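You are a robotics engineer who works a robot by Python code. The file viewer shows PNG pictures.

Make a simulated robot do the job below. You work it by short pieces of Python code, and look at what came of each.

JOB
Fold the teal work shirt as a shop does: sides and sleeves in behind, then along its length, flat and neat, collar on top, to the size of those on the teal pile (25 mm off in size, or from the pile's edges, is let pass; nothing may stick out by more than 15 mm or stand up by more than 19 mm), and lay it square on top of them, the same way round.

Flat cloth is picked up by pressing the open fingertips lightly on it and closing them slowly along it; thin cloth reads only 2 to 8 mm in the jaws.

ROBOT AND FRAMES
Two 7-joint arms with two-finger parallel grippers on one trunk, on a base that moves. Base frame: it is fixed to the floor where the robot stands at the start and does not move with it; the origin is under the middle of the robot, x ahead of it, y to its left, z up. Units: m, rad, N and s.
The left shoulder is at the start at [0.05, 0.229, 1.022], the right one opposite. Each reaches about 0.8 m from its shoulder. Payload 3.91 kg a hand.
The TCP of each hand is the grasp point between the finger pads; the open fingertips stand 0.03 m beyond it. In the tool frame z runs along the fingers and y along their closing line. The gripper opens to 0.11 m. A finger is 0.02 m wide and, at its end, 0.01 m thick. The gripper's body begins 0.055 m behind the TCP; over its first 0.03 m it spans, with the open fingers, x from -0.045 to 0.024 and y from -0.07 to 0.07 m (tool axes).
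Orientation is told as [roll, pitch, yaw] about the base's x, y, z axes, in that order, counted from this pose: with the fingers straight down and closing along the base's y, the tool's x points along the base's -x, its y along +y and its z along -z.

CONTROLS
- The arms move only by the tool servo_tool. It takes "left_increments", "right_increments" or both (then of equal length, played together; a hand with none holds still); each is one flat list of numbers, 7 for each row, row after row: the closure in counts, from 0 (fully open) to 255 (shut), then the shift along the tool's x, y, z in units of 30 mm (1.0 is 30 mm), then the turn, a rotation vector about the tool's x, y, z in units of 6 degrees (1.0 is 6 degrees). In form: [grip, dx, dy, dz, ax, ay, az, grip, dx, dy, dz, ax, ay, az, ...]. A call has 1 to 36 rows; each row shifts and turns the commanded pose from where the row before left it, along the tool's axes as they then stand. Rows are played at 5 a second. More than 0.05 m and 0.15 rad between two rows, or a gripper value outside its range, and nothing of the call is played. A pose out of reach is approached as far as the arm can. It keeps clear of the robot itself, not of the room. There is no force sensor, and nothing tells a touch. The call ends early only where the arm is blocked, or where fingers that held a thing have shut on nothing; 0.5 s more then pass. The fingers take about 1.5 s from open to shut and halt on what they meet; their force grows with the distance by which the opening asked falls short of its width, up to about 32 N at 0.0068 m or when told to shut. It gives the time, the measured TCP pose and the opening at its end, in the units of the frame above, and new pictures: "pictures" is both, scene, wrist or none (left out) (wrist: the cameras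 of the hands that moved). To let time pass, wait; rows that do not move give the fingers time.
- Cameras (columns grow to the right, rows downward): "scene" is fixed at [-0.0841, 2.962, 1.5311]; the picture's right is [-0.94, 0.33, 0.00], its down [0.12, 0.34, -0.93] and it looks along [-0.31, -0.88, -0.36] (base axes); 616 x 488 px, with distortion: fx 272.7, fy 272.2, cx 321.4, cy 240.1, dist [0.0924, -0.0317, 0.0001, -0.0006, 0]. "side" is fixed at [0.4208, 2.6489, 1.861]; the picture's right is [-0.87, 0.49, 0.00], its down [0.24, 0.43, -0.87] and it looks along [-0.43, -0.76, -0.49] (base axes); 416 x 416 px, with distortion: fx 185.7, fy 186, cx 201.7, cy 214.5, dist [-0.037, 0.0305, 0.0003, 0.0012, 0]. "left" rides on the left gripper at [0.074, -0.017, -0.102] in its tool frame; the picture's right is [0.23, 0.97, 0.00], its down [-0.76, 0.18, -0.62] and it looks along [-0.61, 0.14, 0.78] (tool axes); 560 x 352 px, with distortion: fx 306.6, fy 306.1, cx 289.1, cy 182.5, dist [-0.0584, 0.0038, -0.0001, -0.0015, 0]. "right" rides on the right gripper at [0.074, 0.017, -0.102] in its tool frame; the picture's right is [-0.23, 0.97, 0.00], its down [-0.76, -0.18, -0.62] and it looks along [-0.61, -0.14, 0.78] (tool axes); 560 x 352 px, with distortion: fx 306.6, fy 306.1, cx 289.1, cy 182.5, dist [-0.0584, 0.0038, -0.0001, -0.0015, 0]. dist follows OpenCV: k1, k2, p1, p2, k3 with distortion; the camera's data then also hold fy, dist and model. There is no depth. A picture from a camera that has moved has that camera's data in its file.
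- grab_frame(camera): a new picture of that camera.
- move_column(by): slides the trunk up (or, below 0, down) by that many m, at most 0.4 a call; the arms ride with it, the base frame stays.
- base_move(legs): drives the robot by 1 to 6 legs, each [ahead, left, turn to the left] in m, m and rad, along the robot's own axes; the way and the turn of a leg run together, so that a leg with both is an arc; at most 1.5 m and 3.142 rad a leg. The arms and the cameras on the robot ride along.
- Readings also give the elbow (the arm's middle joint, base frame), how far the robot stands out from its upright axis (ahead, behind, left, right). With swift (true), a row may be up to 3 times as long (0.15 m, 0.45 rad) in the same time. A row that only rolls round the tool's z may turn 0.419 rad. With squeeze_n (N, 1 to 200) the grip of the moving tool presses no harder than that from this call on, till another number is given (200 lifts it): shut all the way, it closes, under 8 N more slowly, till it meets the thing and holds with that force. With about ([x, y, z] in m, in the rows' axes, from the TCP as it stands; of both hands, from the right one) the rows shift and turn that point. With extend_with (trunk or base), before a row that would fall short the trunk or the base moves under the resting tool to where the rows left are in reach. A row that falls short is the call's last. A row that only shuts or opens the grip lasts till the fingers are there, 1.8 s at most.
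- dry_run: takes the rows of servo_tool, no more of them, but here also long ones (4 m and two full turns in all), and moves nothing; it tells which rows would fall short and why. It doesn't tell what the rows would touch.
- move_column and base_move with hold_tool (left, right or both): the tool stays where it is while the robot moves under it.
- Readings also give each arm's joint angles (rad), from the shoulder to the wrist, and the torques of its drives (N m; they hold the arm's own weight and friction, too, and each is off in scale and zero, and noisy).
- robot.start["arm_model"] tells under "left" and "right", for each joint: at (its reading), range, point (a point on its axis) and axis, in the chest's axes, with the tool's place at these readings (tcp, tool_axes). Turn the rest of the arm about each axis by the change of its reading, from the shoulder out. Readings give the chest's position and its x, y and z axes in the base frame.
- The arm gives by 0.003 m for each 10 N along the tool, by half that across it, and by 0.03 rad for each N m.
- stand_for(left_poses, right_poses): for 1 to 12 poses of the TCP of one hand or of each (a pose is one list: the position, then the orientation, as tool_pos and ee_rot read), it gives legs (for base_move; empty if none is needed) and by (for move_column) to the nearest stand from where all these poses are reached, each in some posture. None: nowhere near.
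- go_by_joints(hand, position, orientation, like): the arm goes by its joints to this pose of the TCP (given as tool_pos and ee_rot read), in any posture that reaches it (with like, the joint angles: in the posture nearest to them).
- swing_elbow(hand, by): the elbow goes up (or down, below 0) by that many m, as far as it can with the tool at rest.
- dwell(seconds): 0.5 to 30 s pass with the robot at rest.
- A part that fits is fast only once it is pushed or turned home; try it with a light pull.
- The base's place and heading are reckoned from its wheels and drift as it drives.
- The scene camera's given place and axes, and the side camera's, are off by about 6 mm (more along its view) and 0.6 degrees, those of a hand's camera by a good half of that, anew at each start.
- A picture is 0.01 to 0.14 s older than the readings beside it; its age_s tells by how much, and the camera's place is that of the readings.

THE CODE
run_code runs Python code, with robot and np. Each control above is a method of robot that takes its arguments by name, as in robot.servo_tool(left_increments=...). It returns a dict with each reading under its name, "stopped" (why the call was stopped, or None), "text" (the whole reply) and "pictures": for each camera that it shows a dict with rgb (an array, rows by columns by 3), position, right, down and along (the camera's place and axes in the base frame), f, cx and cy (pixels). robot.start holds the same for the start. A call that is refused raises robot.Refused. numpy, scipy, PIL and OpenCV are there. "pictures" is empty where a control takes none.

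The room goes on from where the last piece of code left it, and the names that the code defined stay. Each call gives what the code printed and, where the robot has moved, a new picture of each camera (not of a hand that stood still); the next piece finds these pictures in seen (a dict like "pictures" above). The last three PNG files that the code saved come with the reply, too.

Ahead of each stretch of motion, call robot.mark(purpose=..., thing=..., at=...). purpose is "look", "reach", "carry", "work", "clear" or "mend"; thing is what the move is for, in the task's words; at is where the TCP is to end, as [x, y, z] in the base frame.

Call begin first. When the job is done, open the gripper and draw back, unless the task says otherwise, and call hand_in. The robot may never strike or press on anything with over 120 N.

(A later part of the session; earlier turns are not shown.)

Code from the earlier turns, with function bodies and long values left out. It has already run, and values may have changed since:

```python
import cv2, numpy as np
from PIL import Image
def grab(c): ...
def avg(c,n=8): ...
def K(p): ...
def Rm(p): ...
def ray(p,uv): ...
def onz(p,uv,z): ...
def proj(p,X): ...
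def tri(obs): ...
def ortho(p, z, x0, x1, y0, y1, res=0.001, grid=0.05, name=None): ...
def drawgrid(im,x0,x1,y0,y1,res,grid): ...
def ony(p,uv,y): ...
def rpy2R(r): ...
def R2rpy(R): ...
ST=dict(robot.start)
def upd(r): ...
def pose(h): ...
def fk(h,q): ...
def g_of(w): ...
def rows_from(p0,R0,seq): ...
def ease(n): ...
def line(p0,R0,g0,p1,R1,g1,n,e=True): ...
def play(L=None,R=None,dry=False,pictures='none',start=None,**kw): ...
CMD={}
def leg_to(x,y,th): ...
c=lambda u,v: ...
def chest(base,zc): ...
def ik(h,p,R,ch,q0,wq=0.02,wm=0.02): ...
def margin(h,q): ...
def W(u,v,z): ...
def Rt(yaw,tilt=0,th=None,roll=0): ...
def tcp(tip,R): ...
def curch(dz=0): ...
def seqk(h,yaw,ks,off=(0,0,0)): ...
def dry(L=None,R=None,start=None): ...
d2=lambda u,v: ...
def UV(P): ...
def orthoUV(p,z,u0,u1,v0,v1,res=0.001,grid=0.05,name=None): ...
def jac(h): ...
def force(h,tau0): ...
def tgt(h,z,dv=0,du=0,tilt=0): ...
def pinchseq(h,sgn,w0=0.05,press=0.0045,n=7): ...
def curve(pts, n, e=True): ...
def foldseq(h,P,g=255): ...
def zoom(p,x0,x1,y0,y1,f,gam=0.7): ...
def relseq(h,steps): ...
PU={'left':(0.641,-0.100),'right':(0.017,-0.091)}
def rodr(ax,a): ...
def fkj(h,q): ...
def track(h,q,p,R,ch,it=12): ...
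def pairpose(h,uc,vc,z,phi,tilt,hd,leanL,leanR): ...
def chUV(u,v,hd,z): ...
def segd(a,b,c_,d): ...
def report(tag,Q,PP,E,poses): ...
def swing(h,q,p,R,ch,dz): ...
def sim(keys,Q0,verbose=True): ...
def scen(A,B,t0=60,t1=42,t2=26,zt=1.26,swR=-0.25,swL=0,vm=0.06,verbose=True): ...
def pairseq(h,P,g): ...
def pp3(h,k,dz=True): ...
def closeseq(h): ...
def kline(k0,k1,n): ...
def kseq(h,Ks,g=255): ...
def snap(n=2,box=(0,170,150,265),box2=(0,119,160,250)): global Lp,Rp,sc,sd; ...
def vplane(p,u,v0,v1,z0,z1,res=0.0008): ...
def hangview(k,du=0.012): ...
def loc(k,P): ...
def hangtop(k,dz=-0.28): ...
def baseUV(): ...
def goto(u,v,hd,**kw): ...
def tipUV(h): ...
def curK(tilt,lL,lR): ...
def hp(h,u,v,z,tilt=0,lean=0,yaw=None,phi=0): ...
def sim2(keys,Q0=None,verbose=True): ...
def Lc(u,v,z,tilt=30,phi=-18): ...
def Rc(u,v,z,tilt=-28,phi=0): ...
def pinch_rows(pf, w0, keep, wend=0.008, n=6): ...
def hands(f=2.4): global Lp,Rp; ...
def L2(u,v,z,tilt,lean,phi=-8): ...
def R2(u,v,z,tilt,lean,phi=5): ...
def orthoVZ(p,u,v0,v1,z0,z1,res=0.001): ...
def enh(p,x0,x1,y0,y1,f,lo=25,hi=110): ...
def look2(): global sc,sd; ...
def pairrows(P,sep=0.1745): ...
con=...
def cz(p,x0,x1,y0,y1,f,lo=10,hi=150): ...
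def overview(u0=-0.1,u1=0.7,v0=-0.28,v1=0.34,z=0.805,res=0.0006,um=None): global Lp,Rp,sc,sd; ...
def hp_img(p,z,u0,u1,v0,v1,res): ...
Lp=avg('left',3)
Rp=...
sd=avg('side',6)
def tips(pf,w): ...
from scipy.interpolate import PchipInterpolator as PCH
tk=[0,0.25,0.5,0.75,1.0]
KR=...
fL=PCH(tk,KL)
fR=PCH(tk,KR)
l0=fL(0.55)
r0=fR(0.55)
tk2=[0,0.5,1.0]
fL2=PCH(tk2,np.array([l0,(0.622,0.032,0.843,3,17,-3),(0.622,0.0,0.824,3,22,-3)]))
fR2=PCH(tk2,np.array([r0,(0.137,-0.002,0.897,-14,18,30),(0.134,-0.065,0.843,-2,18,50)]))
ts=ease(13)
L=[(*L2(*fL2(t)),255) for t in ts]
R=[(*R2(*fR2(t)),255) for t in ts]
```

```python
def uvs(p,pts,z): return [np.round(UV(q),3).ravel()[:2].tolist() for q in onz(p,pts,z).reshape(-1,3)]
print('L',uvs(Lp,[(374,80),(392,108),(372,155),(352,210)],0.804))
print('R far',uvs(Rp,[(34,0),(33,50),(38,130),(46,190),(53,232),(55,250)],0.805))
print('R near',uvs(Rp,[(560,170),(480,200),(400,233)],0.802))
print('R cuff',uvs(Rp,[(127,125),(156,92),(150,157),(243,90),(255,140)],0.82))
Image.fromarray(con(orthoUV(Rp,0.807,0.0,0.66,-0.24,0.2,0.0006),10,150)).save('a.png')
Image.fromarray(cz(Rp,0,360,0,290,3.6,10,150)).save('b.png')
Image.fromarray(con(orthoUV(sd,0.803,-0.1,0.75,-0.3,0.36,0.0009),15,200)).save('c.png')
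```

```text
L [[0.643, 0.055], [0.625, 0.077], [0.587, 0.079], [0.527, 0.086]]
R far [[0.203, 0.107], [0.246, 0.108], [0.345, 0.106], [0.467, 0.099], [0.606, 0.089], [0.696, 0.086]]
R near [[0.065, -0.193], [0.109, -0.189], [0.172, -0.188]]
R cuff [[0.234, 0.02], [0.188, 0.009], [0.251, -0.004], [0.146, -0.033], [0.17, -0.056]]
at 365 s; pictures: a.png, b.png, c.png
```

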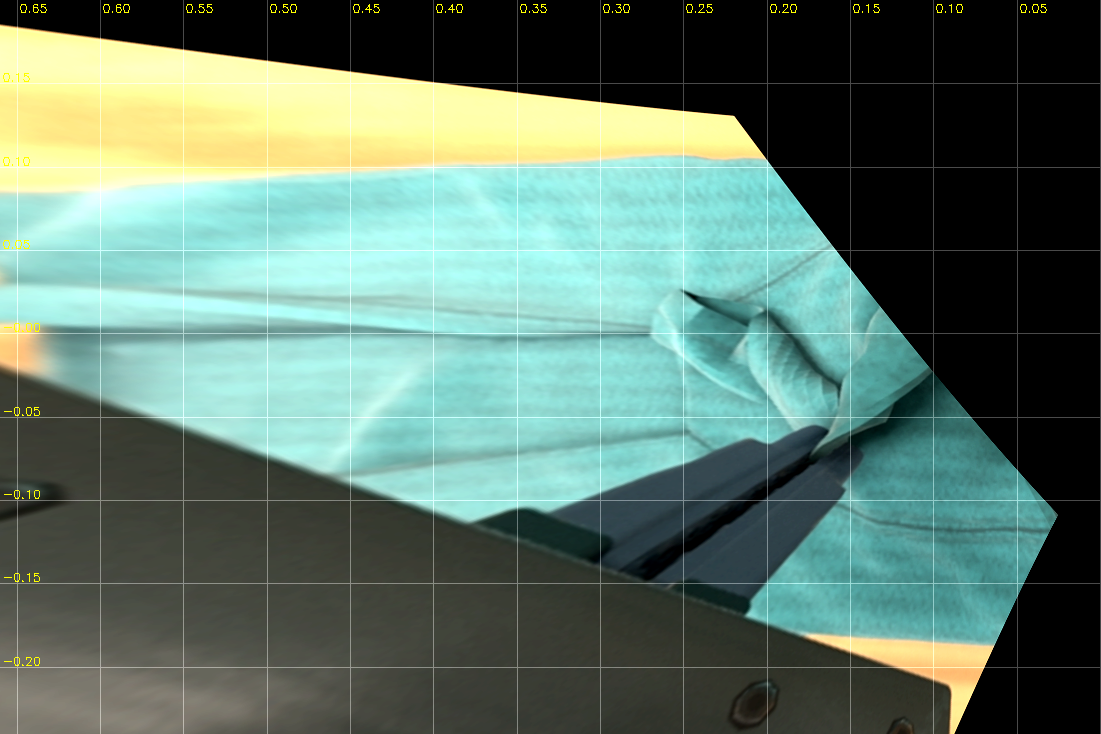

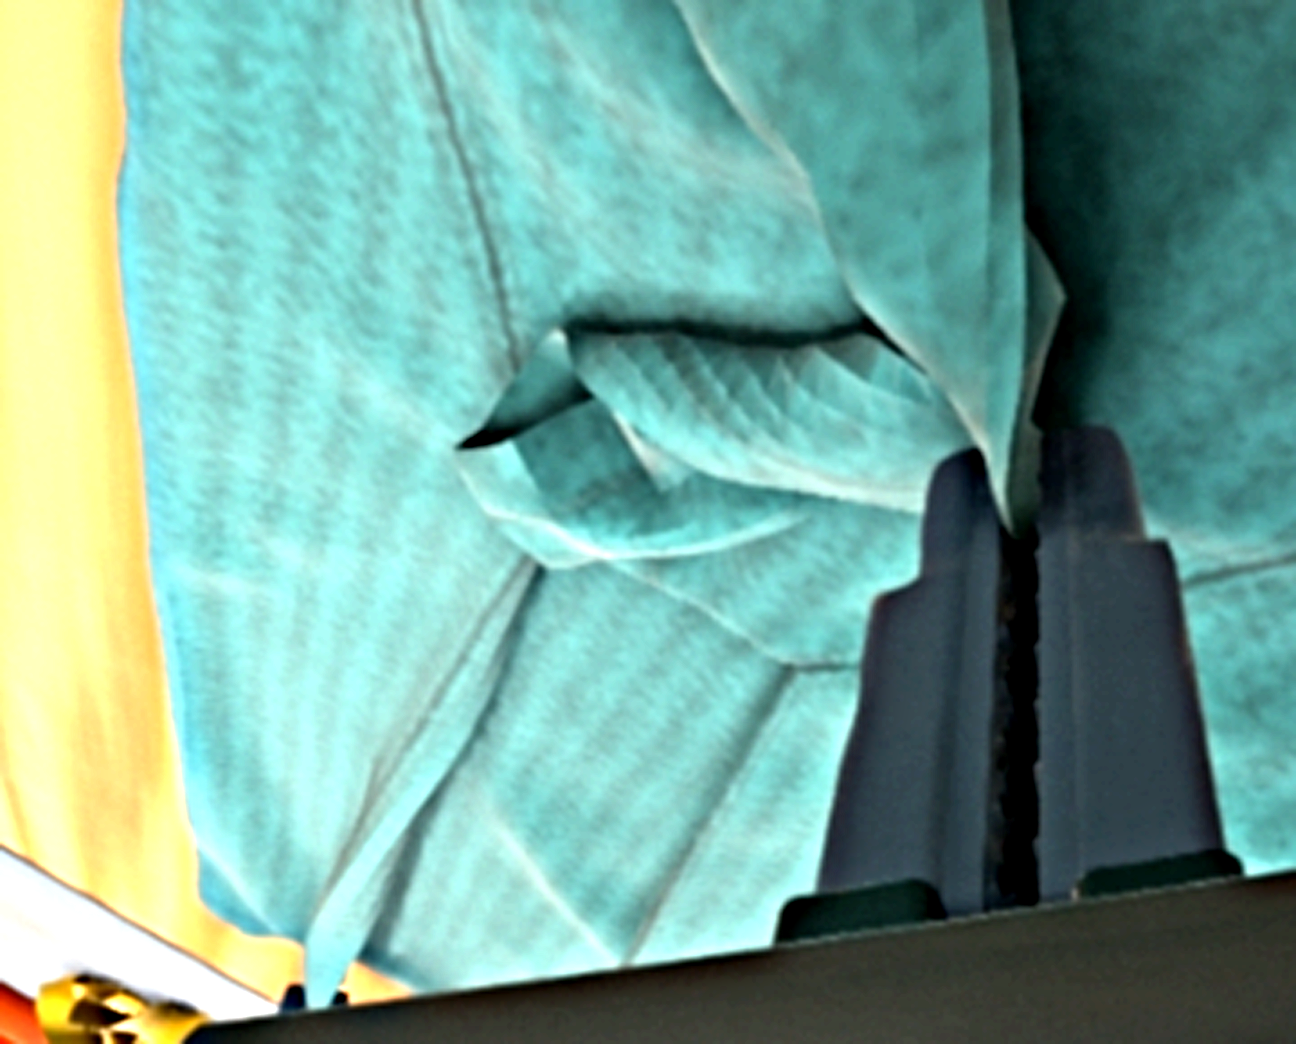

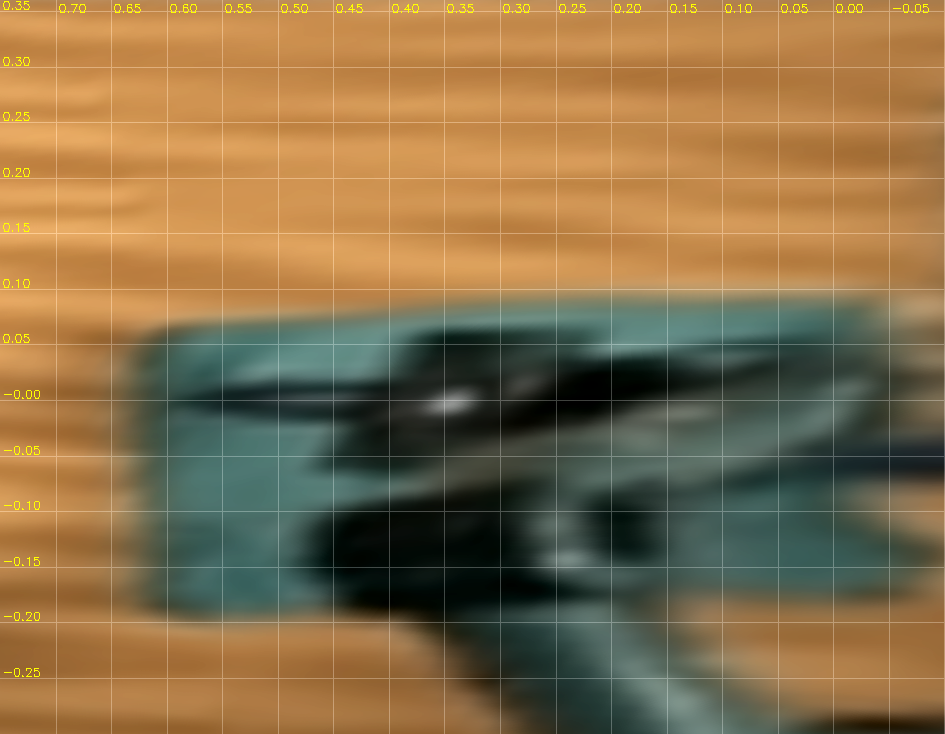

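```python
eL=L2(0.622,-0.010,0.820,3,22,-3); eR=R2(0.136,-0.105,0.835,-2,18,58)
robot.mark(purpose='work',thing='fold the far side and sleeve of the teal work shirt in',at=[float(x) for x in eR[0]])
L=line(*CMD['left'],255,*eL,255,6); R=line(*CMD['right'],255,*eR,255,6)
print(dry(L,R,start=CMD))
r=play(L,R,start=CMD)
for h in PU: print(h,tipUV(h))
Lp=avg('left',2);Rp=avg('right',3);sd=avg('side',6)
Image.fromarray(con(orthoUV(Rp,0.805,0.0,0.66,-0.24,0.2,0.0006),10,150)).save('a.png')
Image.fromarray(np.vstack([zoom(p,0,560,0,290,2.2,0.8) for p in (Lp,Rp)])).save('b.png')
Image.fromarray(con(orthoUV(sd,0.803,-0.1,0.75,-0.3,0.2,0.0009),15,200)).save('c.png')
```

```text
every row is in reach
left pos [0.9022 0.6162 0.8464] err [-0.     -0.0003 -0.0014] rot [ 0.384 -0.047 -1.558] w 0.0034 elbow [0.7212, 0.9011, 1.0561]
right pos [0.8447 0.1158 0.8625] err [-0.0005  0.0002 -0.001 ] rot [-0.314 -0.035  2.649] w 0.003 elbow [0.5659, -0.0948, 1.063]
t 366.8 stopped None chest [0.472, 0.4403, 1.0641]
left [ 0.6219 -0.01    0.8186]
right [ 0.1362 -0.1056  0.834 ]
at 367 s; pictures: scene, right, left, side, a.png, b.png, c.png
```

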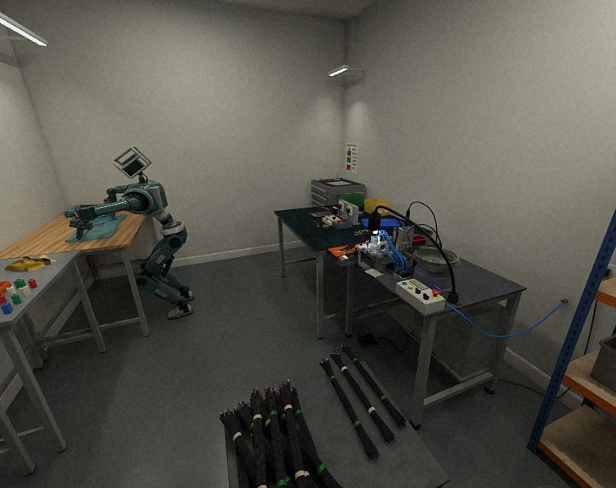

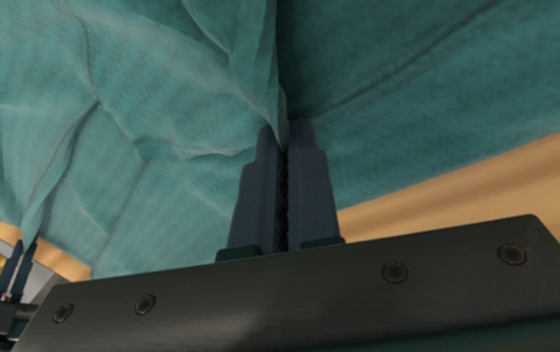

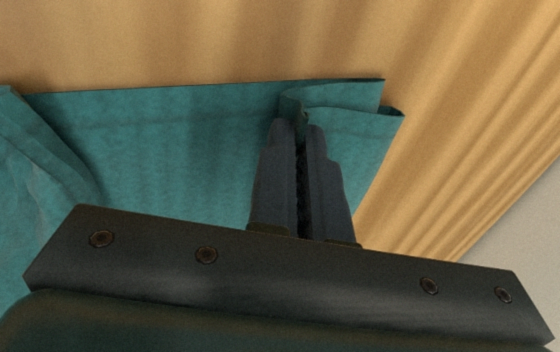

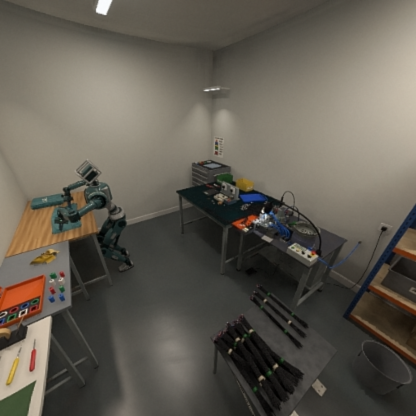

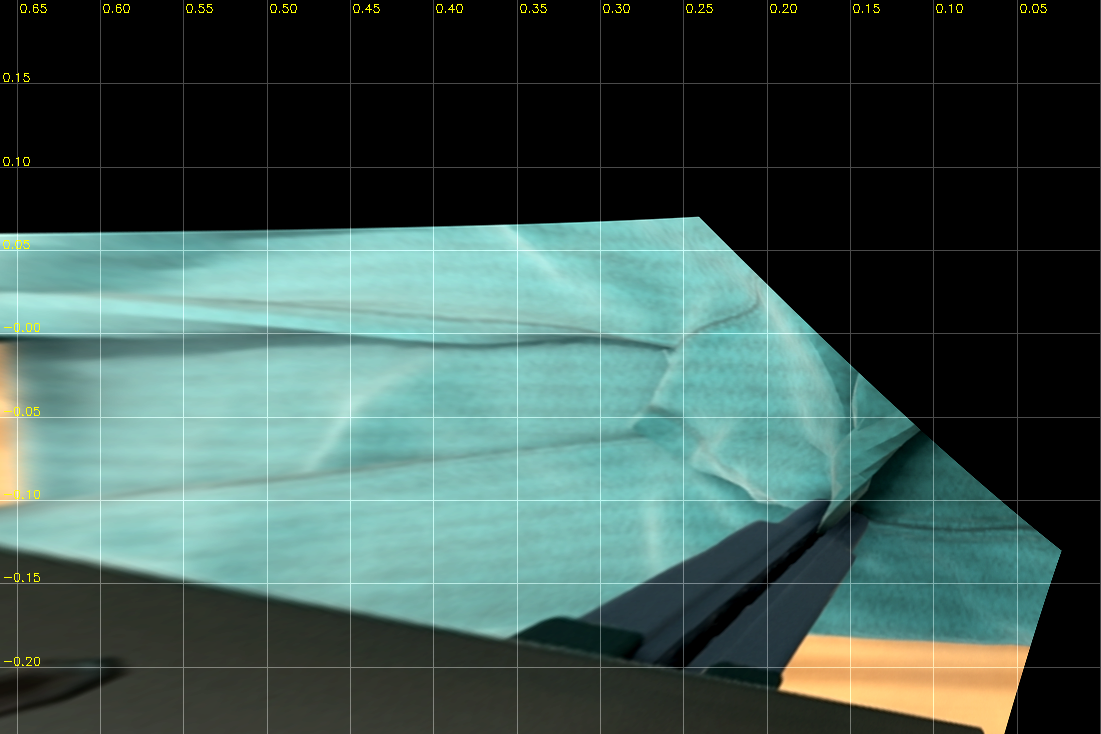

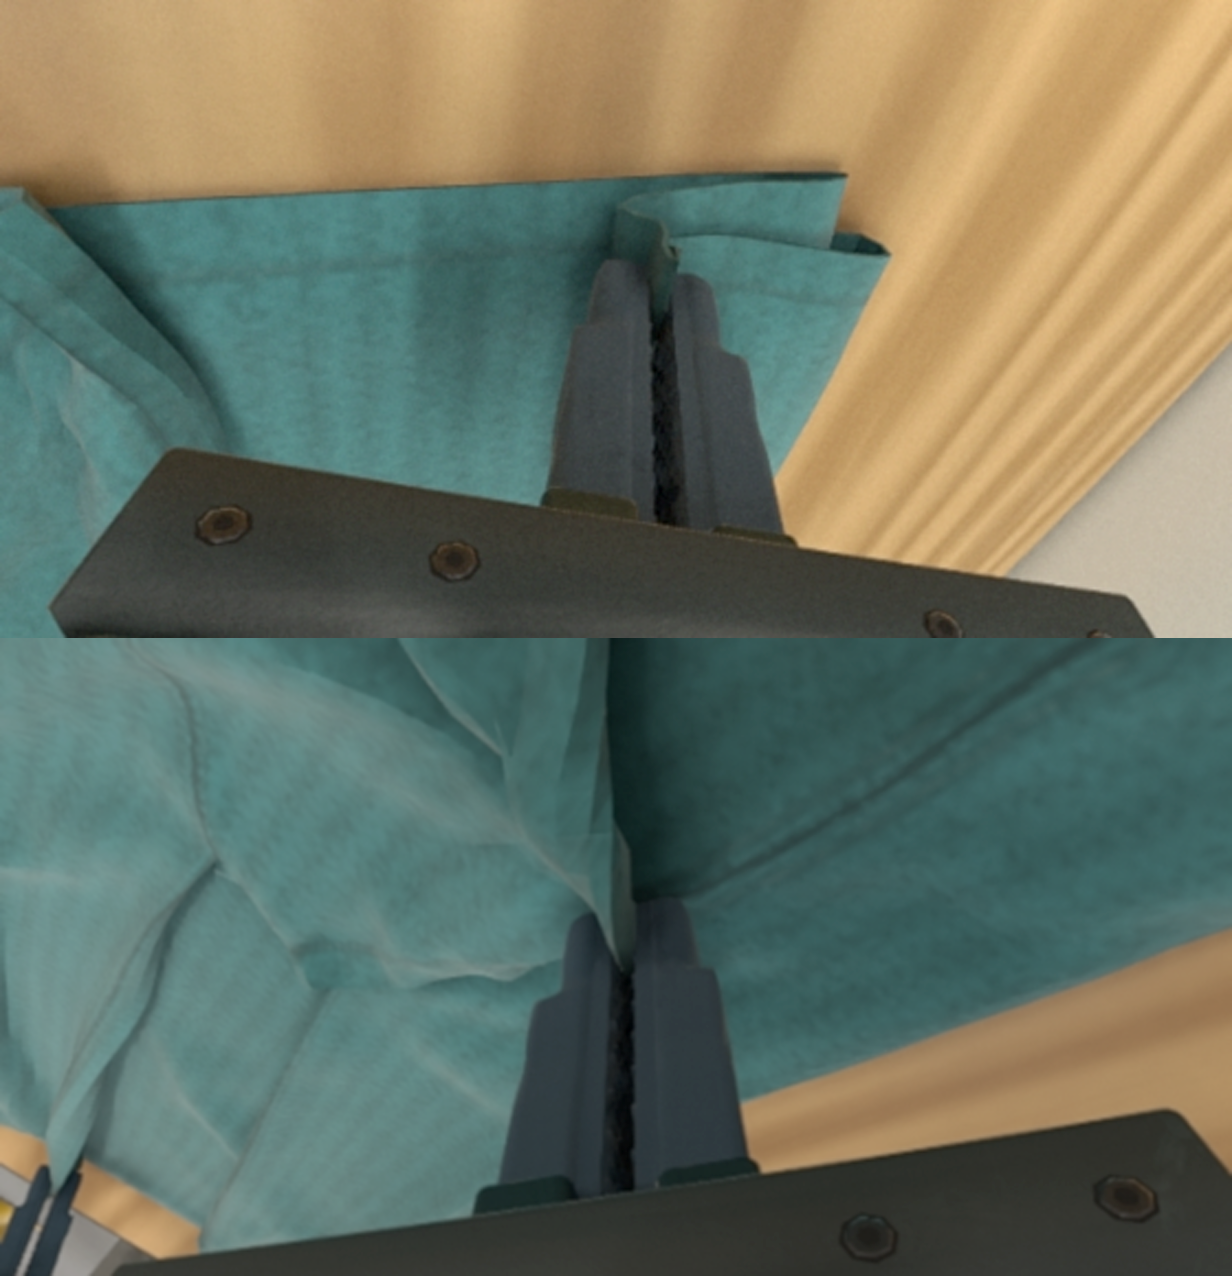

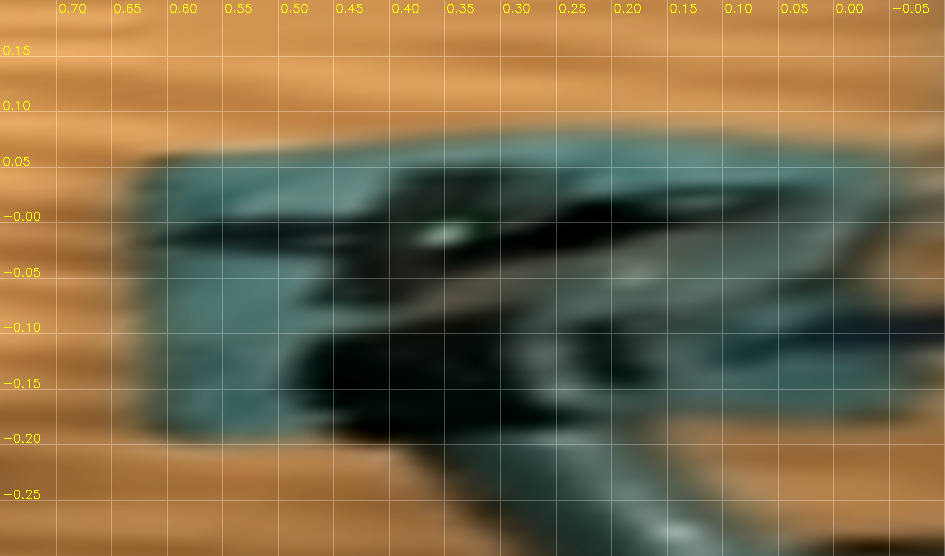

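```python
print('L hem fold',uvs(Lp,[(404,115),(385,80),(355,212)],0.803))
oL=L2(0.60,-0.02,0.885,-14,0,0); oR=R2(0.10,-0.03,0.915,6,0,0)
robot.mark(purpose='clear',thing='folded far side of the teal work shirt',at=[float(x) for x in oL[0]+np.array([0,0,0.176])])
L=[(*L2(0.622,-0.011,0.818,3,22,-3),255),(*L2(0.622,-0.013,0.817,3,22,-3),g_of(0.012)),(*L2(0.622,-0.017,0.818,3,22,-3),g_of(0.019)),(*L2(0.622,-0.022,0.82,3,22,-3),g_of(0.026)),(*L2(0.622,-0.029,0.825,3,22,-3),g_of(0.033)),(*L2(0.622,-0.036,0.833,3,22,-3),g_of(0.04)),(*L2(0.622,-0.042,0.848,2,20,-3),g_of(0.046))]
R=[(*R2(0.136,-0.107,0.828,-2,18,58),255),(*R2(0.135,-0.109,0.826,-2,18,58),g_of(0.012)),(*R2(0.132,-0.112,0.826,-2,18,58),g_of(0.019)),(*R2(0.129,-0.116,0.828,-2,18,58),g_of(0.026)),(*R2(0.125,-0.121,0.833,-2,18,58),g_of(0.033)),(*R2(0.121,-0.126,0.842,-2,18,58),g_of(0.04)),(*R2(0.118,-0.128,0.86,-2,17,56),g_of(0.046))]
L+=line(*L[-1],*oL,0,10); R+=line(*R[-1],*oR,0,10)
print(dry(L,R,start=CMD))
r=play(L,R,start=CMD)
r=upd(robot.move_column(by=1.24-baseUV()[3])); print(r['stopped'],baseUV())
for h in PU: CMD[h]=pose(h); print(tipUV(h))
overview(-0.1,0.7,-0.26,0.18,um=0.33)
```

```text
L hem fold [[0.622, 0.076], [0.645, 0.048], [0.529, 0.076]]
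every row is in reach
left pos [0.9052 0.5844 0.9127] err [-0.0001 -0.001  -0.0014] rot [-0.002  0.252 -1.506] w 0.11 elbow [0.7868, 0.812, 1.1048]
right pos [0.9253 0.0962 0.9444] err [-0.0004  0.0001 -0.0004] rot [0.    0.104 1.629] w 0.1099 elbow [0.6811, -0.057, 1.097]
t 370.5 stopped None chest [0.4722, 0.4403, 1.0659]
None [ 0.4748 -0.4611 -1.3057  1.2401]
[ 0.5993 -0.0201  1.0576]
[ 0.1    -0.0308  1.0877]
at 373 s; pictures: scene, right, left, side, a.png, b.png, c.png
```

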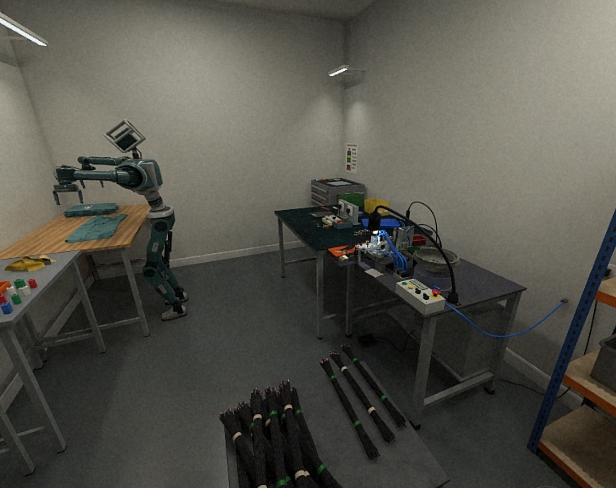

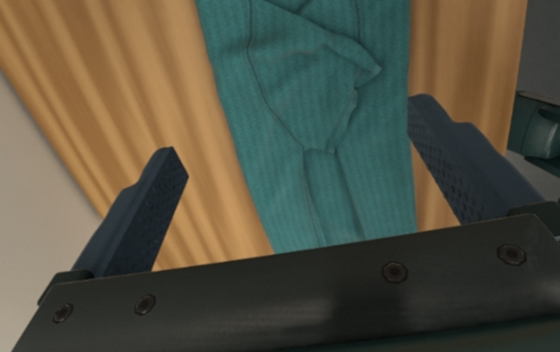

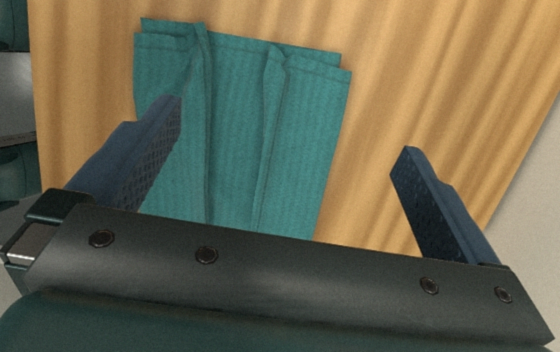

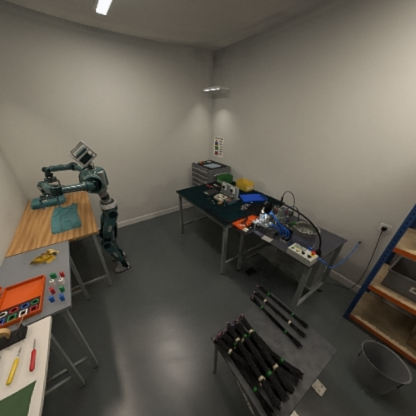

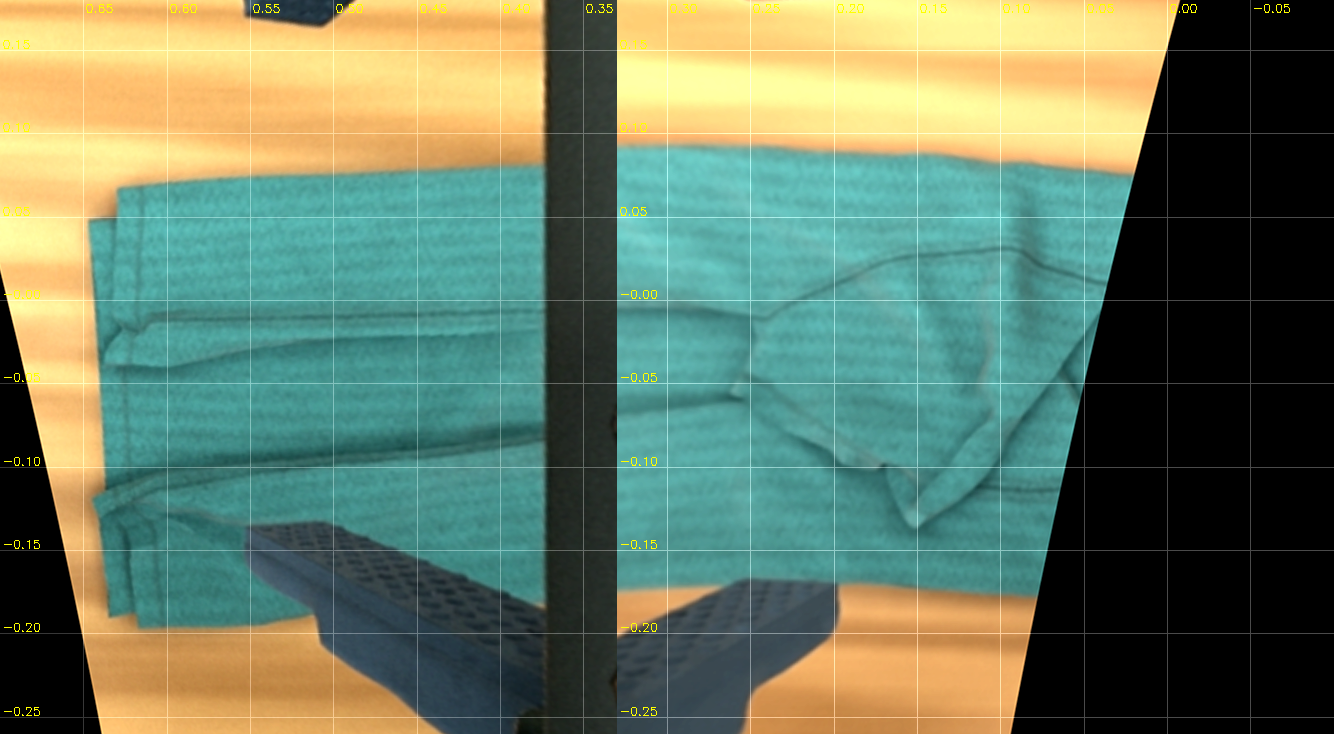

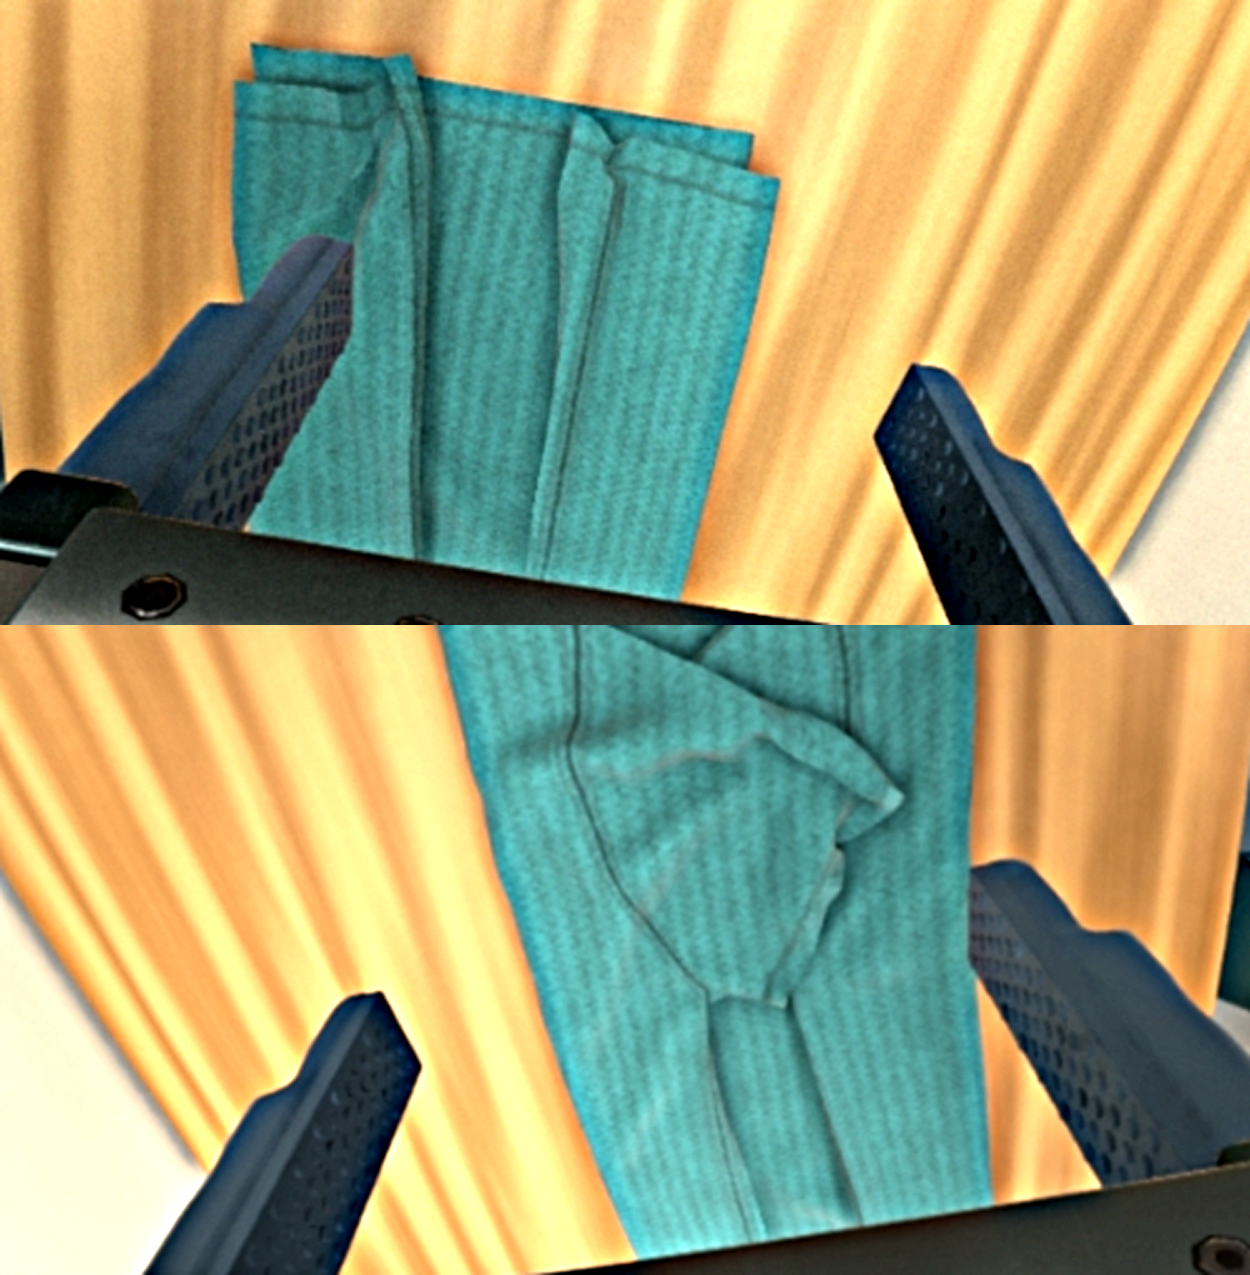

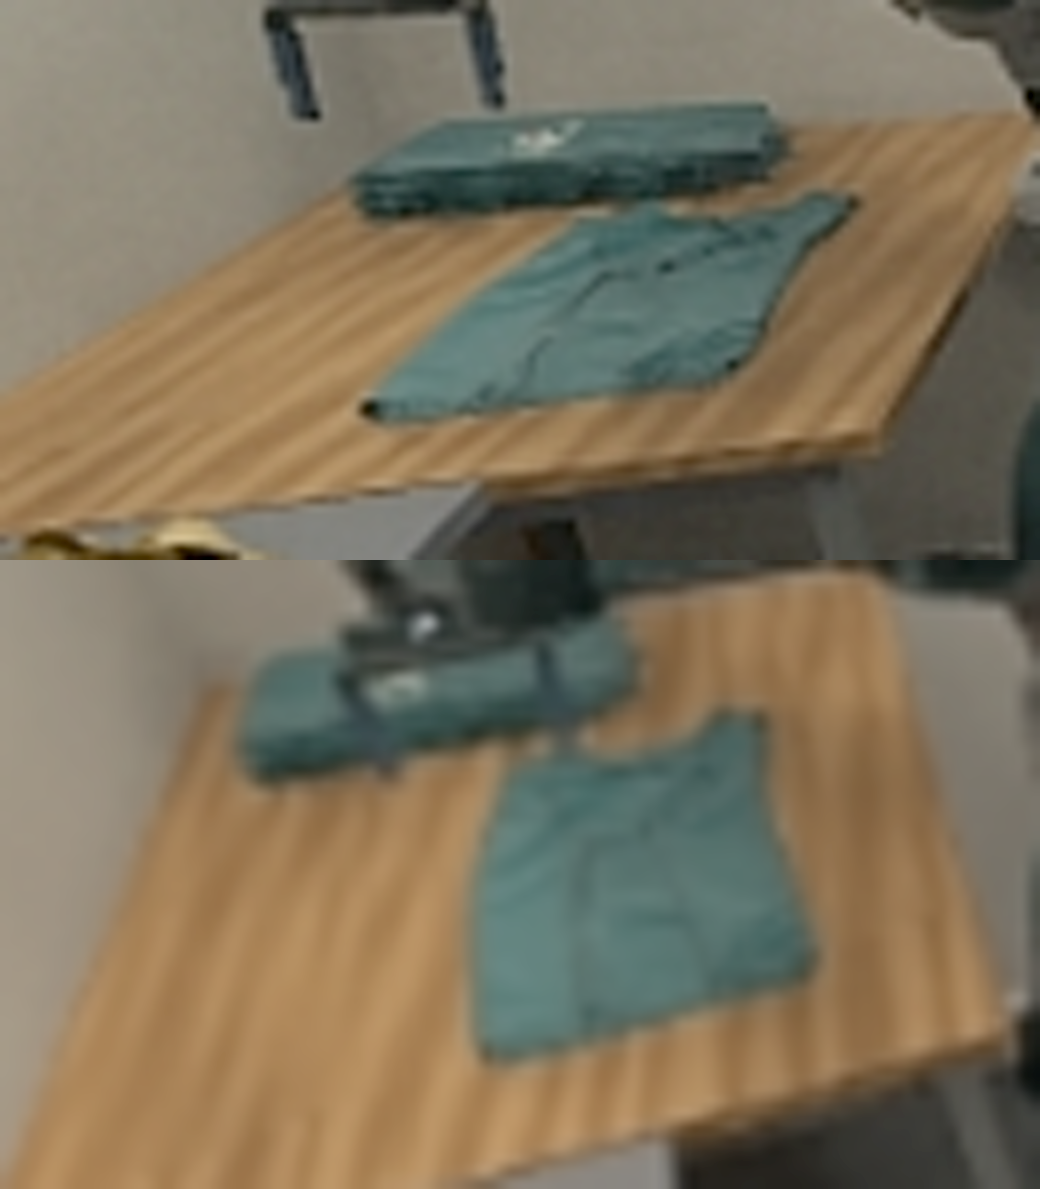

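```python
sd=avg('side',16); sc=avg('scene',12)
A=con(orthoUV(sd,0.803,-0.45,0.7,-0.3,0.32,0.0009),15,200)
Image.fromarray(A).save('a.png')
Image.fromarray(cz(Lp,120,370,0,120,5,15,180)).save('b.png')
m=robot.start['arm_model']
for h in PU: print(h,[np.round(j['range'],2).tolist() for j in m[h]['joints']] if 'joints' in m[h] else m[h].keys())
```

```text
left dict_keys(['at', 'range', 'point', 'axis', 'slides', 'tcp', 'tool_axes'])
right dict_keys(['at', 'range', 'point', 'axis', 'slides', 'tcp', 'tool_axes'])
at 373 s; pictures: a.png, b.png
```

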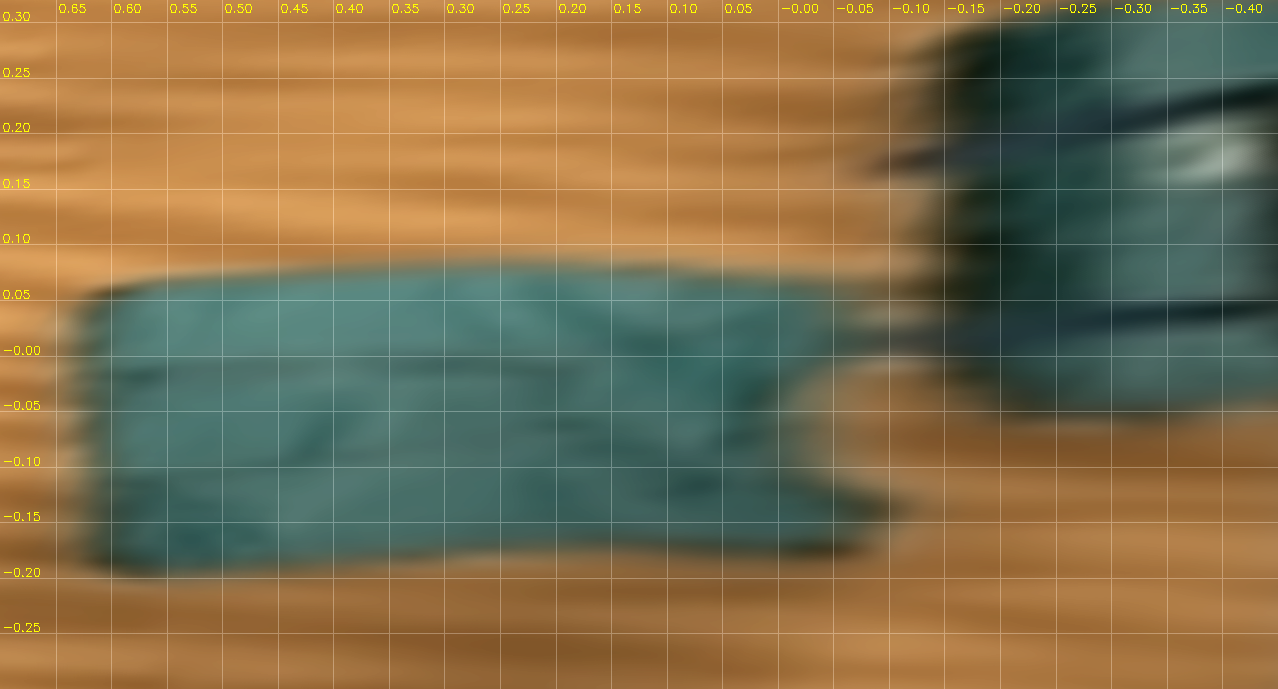

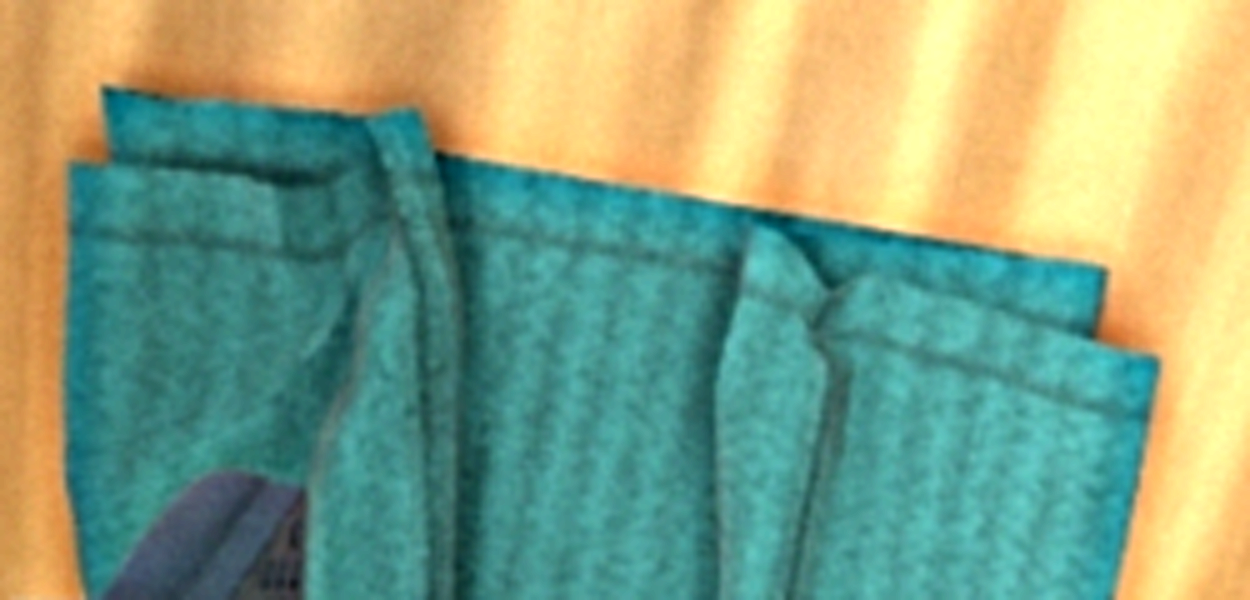

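```python
for h in PU: print(h,np.round(m[h]['range'],2).tolist(), np.round(ST[h+'_joint angles'],2))
def L3(u,v,z,tilt=0,lean=0,phi=0,yaw=-180): return hp('left',u,v,z,tilt,lean,yaw,phi)
def R3(u,v,z,tilt=0,lean=0,phi=0,yaw=0): return hp('right',u,v,z,tilt,lean,yaw,phi)
b0=tuple(baseUV()); b1=(0.17,-0.465,-1.3,1.24)
for yl in(-180,0):
    print('--- left yaw',yl)
    ym=(-90+yl)/2
    keys=[('mid',L3(0.61,0.0,0.95,0,0,0,ym),R3(0.3,-0.1,1.0,0,0,0,30),b0),
      ('hem',L3(0.63,0.025,0.805,0,0,0,yl),R3(0.621,-0.155,0.805,0),b0),
      ('q1',L3(0.48,0.03,0.95,10,0,0,yl),R3(0.474,-0.15,0.95,10),b0),
      ('apex',L3(0.34,0.035,1.06,0,20,0,yl),R3(0.34,-0.145,1.06,0,20),b0),
      ('base',L3(0.34,0.035,1.06,0,20,0,yl),R3(0.34,-0.145,1.06,0,20),b1),
      ('q3',L3(0.19,0.037,0.95,-15,10,0,yl),R3(0.19,-0.143,0.95,-15,10),b1),
      ('end',L3(0.05,0.038,0.83,-25,0,0,yl),R3(0.05,-0.142,0.83,-25),b1),
      ('pinch',L3(0.03,0.038,0.81,0,0,0,yl),R3(0.03,-0.142,0.81,0),b1)]
    Q=sim2(keys)
```

```text
left [[-1.15, 2.97], [-0.4, 2.57], [-2.57, 2.57], [0.03, 2.51], [-2.86, 2.86], [-2.01, 2.01], [-3.0, 3.0]] [ 1.72  0.5  -1.66  1.77  1.63 -1.77 -0.29]
right [[-1.15, 2.97], [-0.4, 2.57], [-2.57, 2.57], [0.03, 2.51], [-2.86, 2.86], [-2.01, 2.01], [-3.0, 3.0]] [ 1.81  1.16 -1.66  1.8   1.61 -1.74 -0.96]
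--- left yaw -180
mid err 0.000 0.000 L [ 1.5   0.65 -1.7   1.75  1.48 -1.41 -1.23] R [ 1.64  0.85 -1.72  2.16  1.55 -1.47  0.76] m 0.60 0.35 Relb [ 0.02 -0.2   1.25] d 0.33
hem err 0.000 0.000 L [ 1.28  0.55 -1.84  1.43  1.36 -1.13 -2.16] R [ 1.15 -0.25 -1.88  1.32  1.21 -1.3   1.66] m 0.73 0.15 Relb [ 0.33 -0.15  1.11] d 0.15
q1 err 0.000 0.000 L [ 1.46  0.35 -1.65  1.47  1.55 -1.29 -2.  ] R [ 1.46  0.13 -1.72  1.91  1.45 -1.63  1.77] m 0.72 0.38 Relb [ 0.22 -0.11  1.2 ] d 0.16
apex err 0.000 0.013 L [ 1.72 -0.14 -1.67  1.27  1.4  -1.46 -1.7 ] R [ 1.7   0.75 -1.56  2.51  1.36 -1.61  1.76] m 0.26 0.00 Relb [ 0.04 -0.18  1.27] d 0.16
base err 0.000 0.000 L [ 1.76  0.82 -1.72  1.95  1.37 -1.38 -1.96] R [ 1.7  -0.33 -1.57  1.63  1.37 -1.65  1.93] m 0.56 0.07 Relb [ 0.05 -0.13  1.28] d 0.15
q3 err 0.000 0.000 L [ 1.57  0.12 -1.83  1.4   1.38 -1.52 -1.83] R [ 1.44  0.37 -1.75  2.18  1.1  -1.25  1.89] m 0.49 0.34 Relb [-0.16 -0.13  1.2 ] d 0.17
end err 0.253 0.000 L [ 1.19 -0.35 -1.92  0.23  1.35 -1.6  -2.18] R [ 1.26  0.9  -1.97  2.06  1.23 -0.71  1.19] m 0.05 0.46 Relb [-0.29 -0.23  1.17] d 0.18
pinch err 0.218 0.000 L [ 1.11 -0.4  -1.69  0.03  1.5  -1.2  -2.68] R [ 1.31  0.64 -2.02  2.01  1.08 -1.14  1.51] m 0.00 0.50 Relb [-0.24 -0.18  1.16] d 0.18
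--- left yaw 0
mid err 0.000 0.000 L [ 1.49  0.65 -1.69  1.75  1.48 -1.42  0.34] R [ 1.64  0.85 -1.72  2.16  1.55 -1.47  0.76] m 0.59 0.35 Relb [ 0.02 -0.2   1.25] d 0.33
hem err 0.000 0.000 L [ 1.23  0.56 -1.75  1.43  1.32 -1.18  0.97] R [ 1.15 -0.25 -1.88  1.32  1.21 -1.3   1.66] m 0.81 0.15 Relb [ 0.33 -0.15  1.11] d 0.15
q1 err 0.000 0.000 L [ 1.41  0.35 -1.58  1.47  1.5  -1.34  1.14] R [ 1.46  0.13 -1.72  1.91  1.45 -1.63  1.77] m 0.67 0.38 Relb [ 0.22 -0.11  1.2 ] d 0.16
apex err 0.000 0.013 L [ 1.67 -0.14 -1.61  1.27  1.33 -1.5   1.44] R [ 1.7   0.75 -1.56  2.51  1.36 -1.61  1.76] m 0.27 0.00 Relb [ 0.04 -0.18  1.27] d 0.16
base err 0.000 0.000 L [ 1.68  0.82 -1.62  1.95  1.33 -1.43  1.17] R [ 1.7  -0.33 -1.57  1.63  1.37 -1.65  1.93] m 0.56 0.07 Relb [ 0.05 -0.13  1.28] d 0.15
q3 err 0.000 0.000 L [ 1.52  0.13 -1.77  1.4   1.32 -1.57  1.3 ] R [ 1.44  0.37 -1.75  2.18  1.1  -1.25  1.89] m 0.44 0.34 Relb [-0.16 -0.13  1.2 ] d 0.17
end err 0.225 0.000 L [ 1.2  -0.33 -1.85  0.32  1.29 -1.61  0.99] R [ 1.26  0.9  -1.97  2.06  1.23 -0.71  1.19] m 0.08 0.46 Relb [-0.29 -0.23  1.17] d 0.18
pinch err 0.207 0.000 L [ 1.13 -0.4  -1.62  0.03  1.43 -1.19  0.48] R [ 1.31  0.64 -2.02  2.01  1.08 -1.14  1.51] m 0.00 0.50 Relb [-0.24 -0.18  1.16] d 0.18
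at 373 s; pictures: none, as the robot has not moved
```

```python
def camof(h,pf):
    p,R=pf; p0,R0=pose(h); c=dict(Lp if h=='left' else Rp); T=R@R0.T
    c['position']=p+T@(np.array(c['position'])-p0)
    for k in('right','down','along'): c[k]=T@np.array(c[k])
    return c
pts=np.array([W(u,v,0.805) for u,v in[(-0.07,-0.19),(-0.07,0.08),(0.1,0.08),(0.1,-0.19)]])
for k in[(0.17,-0.07,1.06,10,0,0,30),(0.2,-0.08,1.06,15,0,0,35),(0.2,-0.08,1.06,20,-8,0,40),(0.22,-0.09,1.05,20,-10,0,25)]:
    print(k,np.round(proj(camof('right',R3(*k)),pts)).tolist())
b1=(0.10,-0.465,-1.3,1.24)
keys=[('mid',L3(0.61,0.0,1.0,0,0,0,-120),R3(0.2,-0.08,1.06,20,-8,0,40),b0),
      ('hem',L3(0.63,0.025,0.805,0,0,0),R3(0.621,-0.155,0.805,0),b0),
      ('q1',L3(0.48,0.03,0.95,10,0,0),R3(0.474,-0.15,0.95,5),b0),
      ('apex',L3(0.33,0.035,1.07,12,10,0),R3(0.33,-0.145,1.07,-5,0),b0),
      ('past',L3(0.26,0.035,1.03,12,12,0),R3(0.26,-0.145,1.03,-12,0),b0),
      ('base',L3(0.26,0.035,1.03,12,12,0),R3(0.26,-0.145,1.03,-12,0),b1),
      ('q3',L3(0.15,0.037,0.93,0,8,0),R3(0.15,-0.143,0.93,-18,0),b1),
      ('end',L3(0.05,0.038,0.83,-12,8,0),R3(0.05,-0.142,0.83,-20),b1),
      ('pinch',L3(0.03,0.038,0.81,0,4,0),R3(0.03,-0.142,0.81,0),b1)]
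Q=sim2(keys)
```

```text
(0.17, -0.07, 1.06, 10, 0, 0, 30) [[137.0, -161.0], [132.0, 89.0], [243.0, 127.0], [300.0, -108.0]]
(0.2, -0.08, 1.06, 15, 0, 0, 35) [[153.0, -161.0], [127.0, 75.0], [229.0, 125.0], [301.0, -96.0]]
(0.2, -0.08, 1.06, 20, -8, 0, 40) [[186.0, -106.0], [130.0, 98.0], [225.0, 154.0], [312.0, -42.0]]
(0.22, -0.09, 1.05, 20, -10, 0, 25) [[149.0, -53.0], [148.0, 143.0], [241.0, 175.0], [273.0, -32.0]]
mid err 0.000 0.000 L [ 1.58  0.67 -1.64  1.77  1.56 -1.51 -0.96] R [ 1.77  0.85 -1.74  1.98  1.65 -1.88  0.41] m 0.50 0.12 Relb [ 0.02 -0.21  1.28] d 0.34
hem err 0.000 0.000 L [ 1.27  0.55 -1.82  1.43  1.36 -1.14 -2.16] R [ 1.16 -0.25 -1.89  1.32  1.22 -1.29  1.67] m 0.74 0.15 Relb [ 0.33 -0.15  1.12] d 0.15
q1 err 0.000 0.000 L [ 1.46  0.35 -1.64  1.47  1.55 -1.29 -2.  ] R [ 1.47  0.19 -1.72  1.97  1.43 -1.54  1.77] m 0.71 0.46 Relb [ 0.2  -0.11  1.21] d 0.17
apex err 0.000 0.000 L [ 1.66 -0.05 -1.55  1.23  1.53 -1.37 -1.8 ] R [ 1.65  0.86 -1.46  2.31  1.73 -1.58  1.44] m 0.35 0.20 Relb [ 0.02 -0.2   1.26] d 0.16
past err 0.000 0.000 L [ 1.59 -0.3  -1.61  0.95  1.47 -1.29 -1.83] R [ 1.51  1.23 -1.48  2.35  1.67 -1.42  1.09] m 0.10 0.17 Relb [-0.04 -0.3   1.23] d 0.16
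base err 0.000 0.000 L [ 1.61  0.87 -1.62  1.85  1.52 -1.26 -2.11] R [ 1.55 -0.11 -1.54  1.66  1.52 -1.4   1.75] m 0.67 0.30 Relb [-0.08 -0.11  1.23] d 0.16
q3 err 0.000 0.000 L [ 1.49  0.38 -1.76  1.56  1.36 -1.31 -1.89] R [ 1.36  0.32 -1.71  2.    1.27 -1.16  1.69] m 0.70 0.51 Relb [-0.22 -0.13  1.17] d 0.16
end err 0.000 0.000 L [ 1.3  -0.16 -1.88  0.93  1.29 -1.34 -1.93] R [ 1.2   0.64 -1.87  2.01  1.09 -0.91  1.47] m 0.24 0.50 Relb [-0.3  -0.18  1.14] d 0.15
pinch err 0.000 0.000 L [ 1.24 -0.1  -1.8   0.91  1.35 -1.19 -2.02] R [ 1.25  0.43 -1.94  1.92  1.1  -1.22  1.6 ] m 0.30 0.60 Relb [-0.25 -0.15  1.14] d 0.14
at 373 s; pictures: none, as the robot has not moved
```

```python
pts=np.array([W(u,v,0.805) for u,v in[(-0.045,-0.18),(-0.045,0.07),(0.08,0.07),(0.08,-0.18)]])
res=[]
for u in(0.1,0.13,0.16,0.2):
  for v in(-0.06,-0.1,-0.14,-0.17):
    for z in(1.0,1.04,1.07):
      for tl in(10,16,22,28):
        for ln in(0,-8,-16):
          for yw in(80,65,50,35,20):
            k=(u,v,z,tl,ln,0,yw); q=proj(camof('right',R3(*k)),pts)
            if q[:,1].min()>3 and q[:,1].max()<220 and q[:,0].min()>100 and q[:,0].max()<480:
                t=(u-0.1)/0.52
                cost=abs(v-(-0.03-0.125*t))/0.03+abs(z-(1.088-0.2*t))/0.03+abs(tl-6)/6+abs(ln)/6+abs(yw-90*(1-t))/12
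                res.append((round(cost,2),k))
res.sort(); print(res[:8])
```

```text
[(9.77, (0.1, -0.17, 1.07, 28, 0, 0, 80)), (9.94, (0.2, -0.1, 1.07, 10, -16, 0, 20)), (10.1, (0.1, -0.14, 1.07, 28, -8, 0, 80)), (10.1, (0.1, -0.1, 1.07, 28, -16, 0, 80)), (10.32, (0.16, -0.14, 1.07, 10, -8, 0, 20)), (10.32, (0.16, -0.1, 1.07, 10, -16, 0, 20)), (10.41, (0.16, -0.14, 1.07, 10, -16, 0, 35)), (10.57, (0.2, -0.17, 1.04, 10, -8, 0, 20))]
at 373 s; pictures: none, as the robot has not moved
```

```python
hL=L3(0.63,0.025,0.86); hR=R3(0.621,-0.155,0.86)
mL=L3(0.615,0.0,0.98,-6,0,0,-140); mR=R3(0.19,-0.11,1.07,10,-13,0,20)
print(np.round(proj(camof('right',mR),pts)).tolist())
L=line(*CMD['left'],0,*mL,0,12); R=line(*CMD['right'],0,*mR,0,12)
d=dry(L,R,start=CMD); print(d)
if d.startswith('every'):
    robot.mark(purpose='reach',thing='hem of the teal work shirt',at=[float(x) for x in hR[0]])
    r=play(L,R,start=CMD)
    Lp=avg('left',3);Rp=avg('right',4)
    Image.fromarray(con(orthoUV(Rp,0.804,-0.2,0.4,-0.24,0.16,0.0005),10,150)).save('a.png')
    Image.fromarray(cz(Rp,60,460,0,260,3.2,10,150)).save('b.png')
    Image.fromarray(con(orthoUV(Lp,0.803,0.45,0.72,-0.24,0.12,0.0004),15,180)).save('c.png')
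```

```text
[[145.0, 0.0], [156.0, 177.0], [231.0, 190.0], [239.0, 10.0]]
every row is in reach
left pos [0.924  0.6054 1.0105] err [-0.0001 -0.0003  0.0007] rot [-0.08   0.068 -2.384] w 0.11 elbow [0.773, 0.8422, 1.237]
right pos [0.8469 0.1832 1.0994] err [ 0.     -0.0001  0.0006] rot [-0.093  0.274  0.379] w 0.1099 elbow [0.7202, -0.03, 1.2799]
t 376.2 stopped None chest [0.472, 0.4403, 1.2413]
at 376 s; pictures: scene, right, left, side, a.png, b.png, c.png
```

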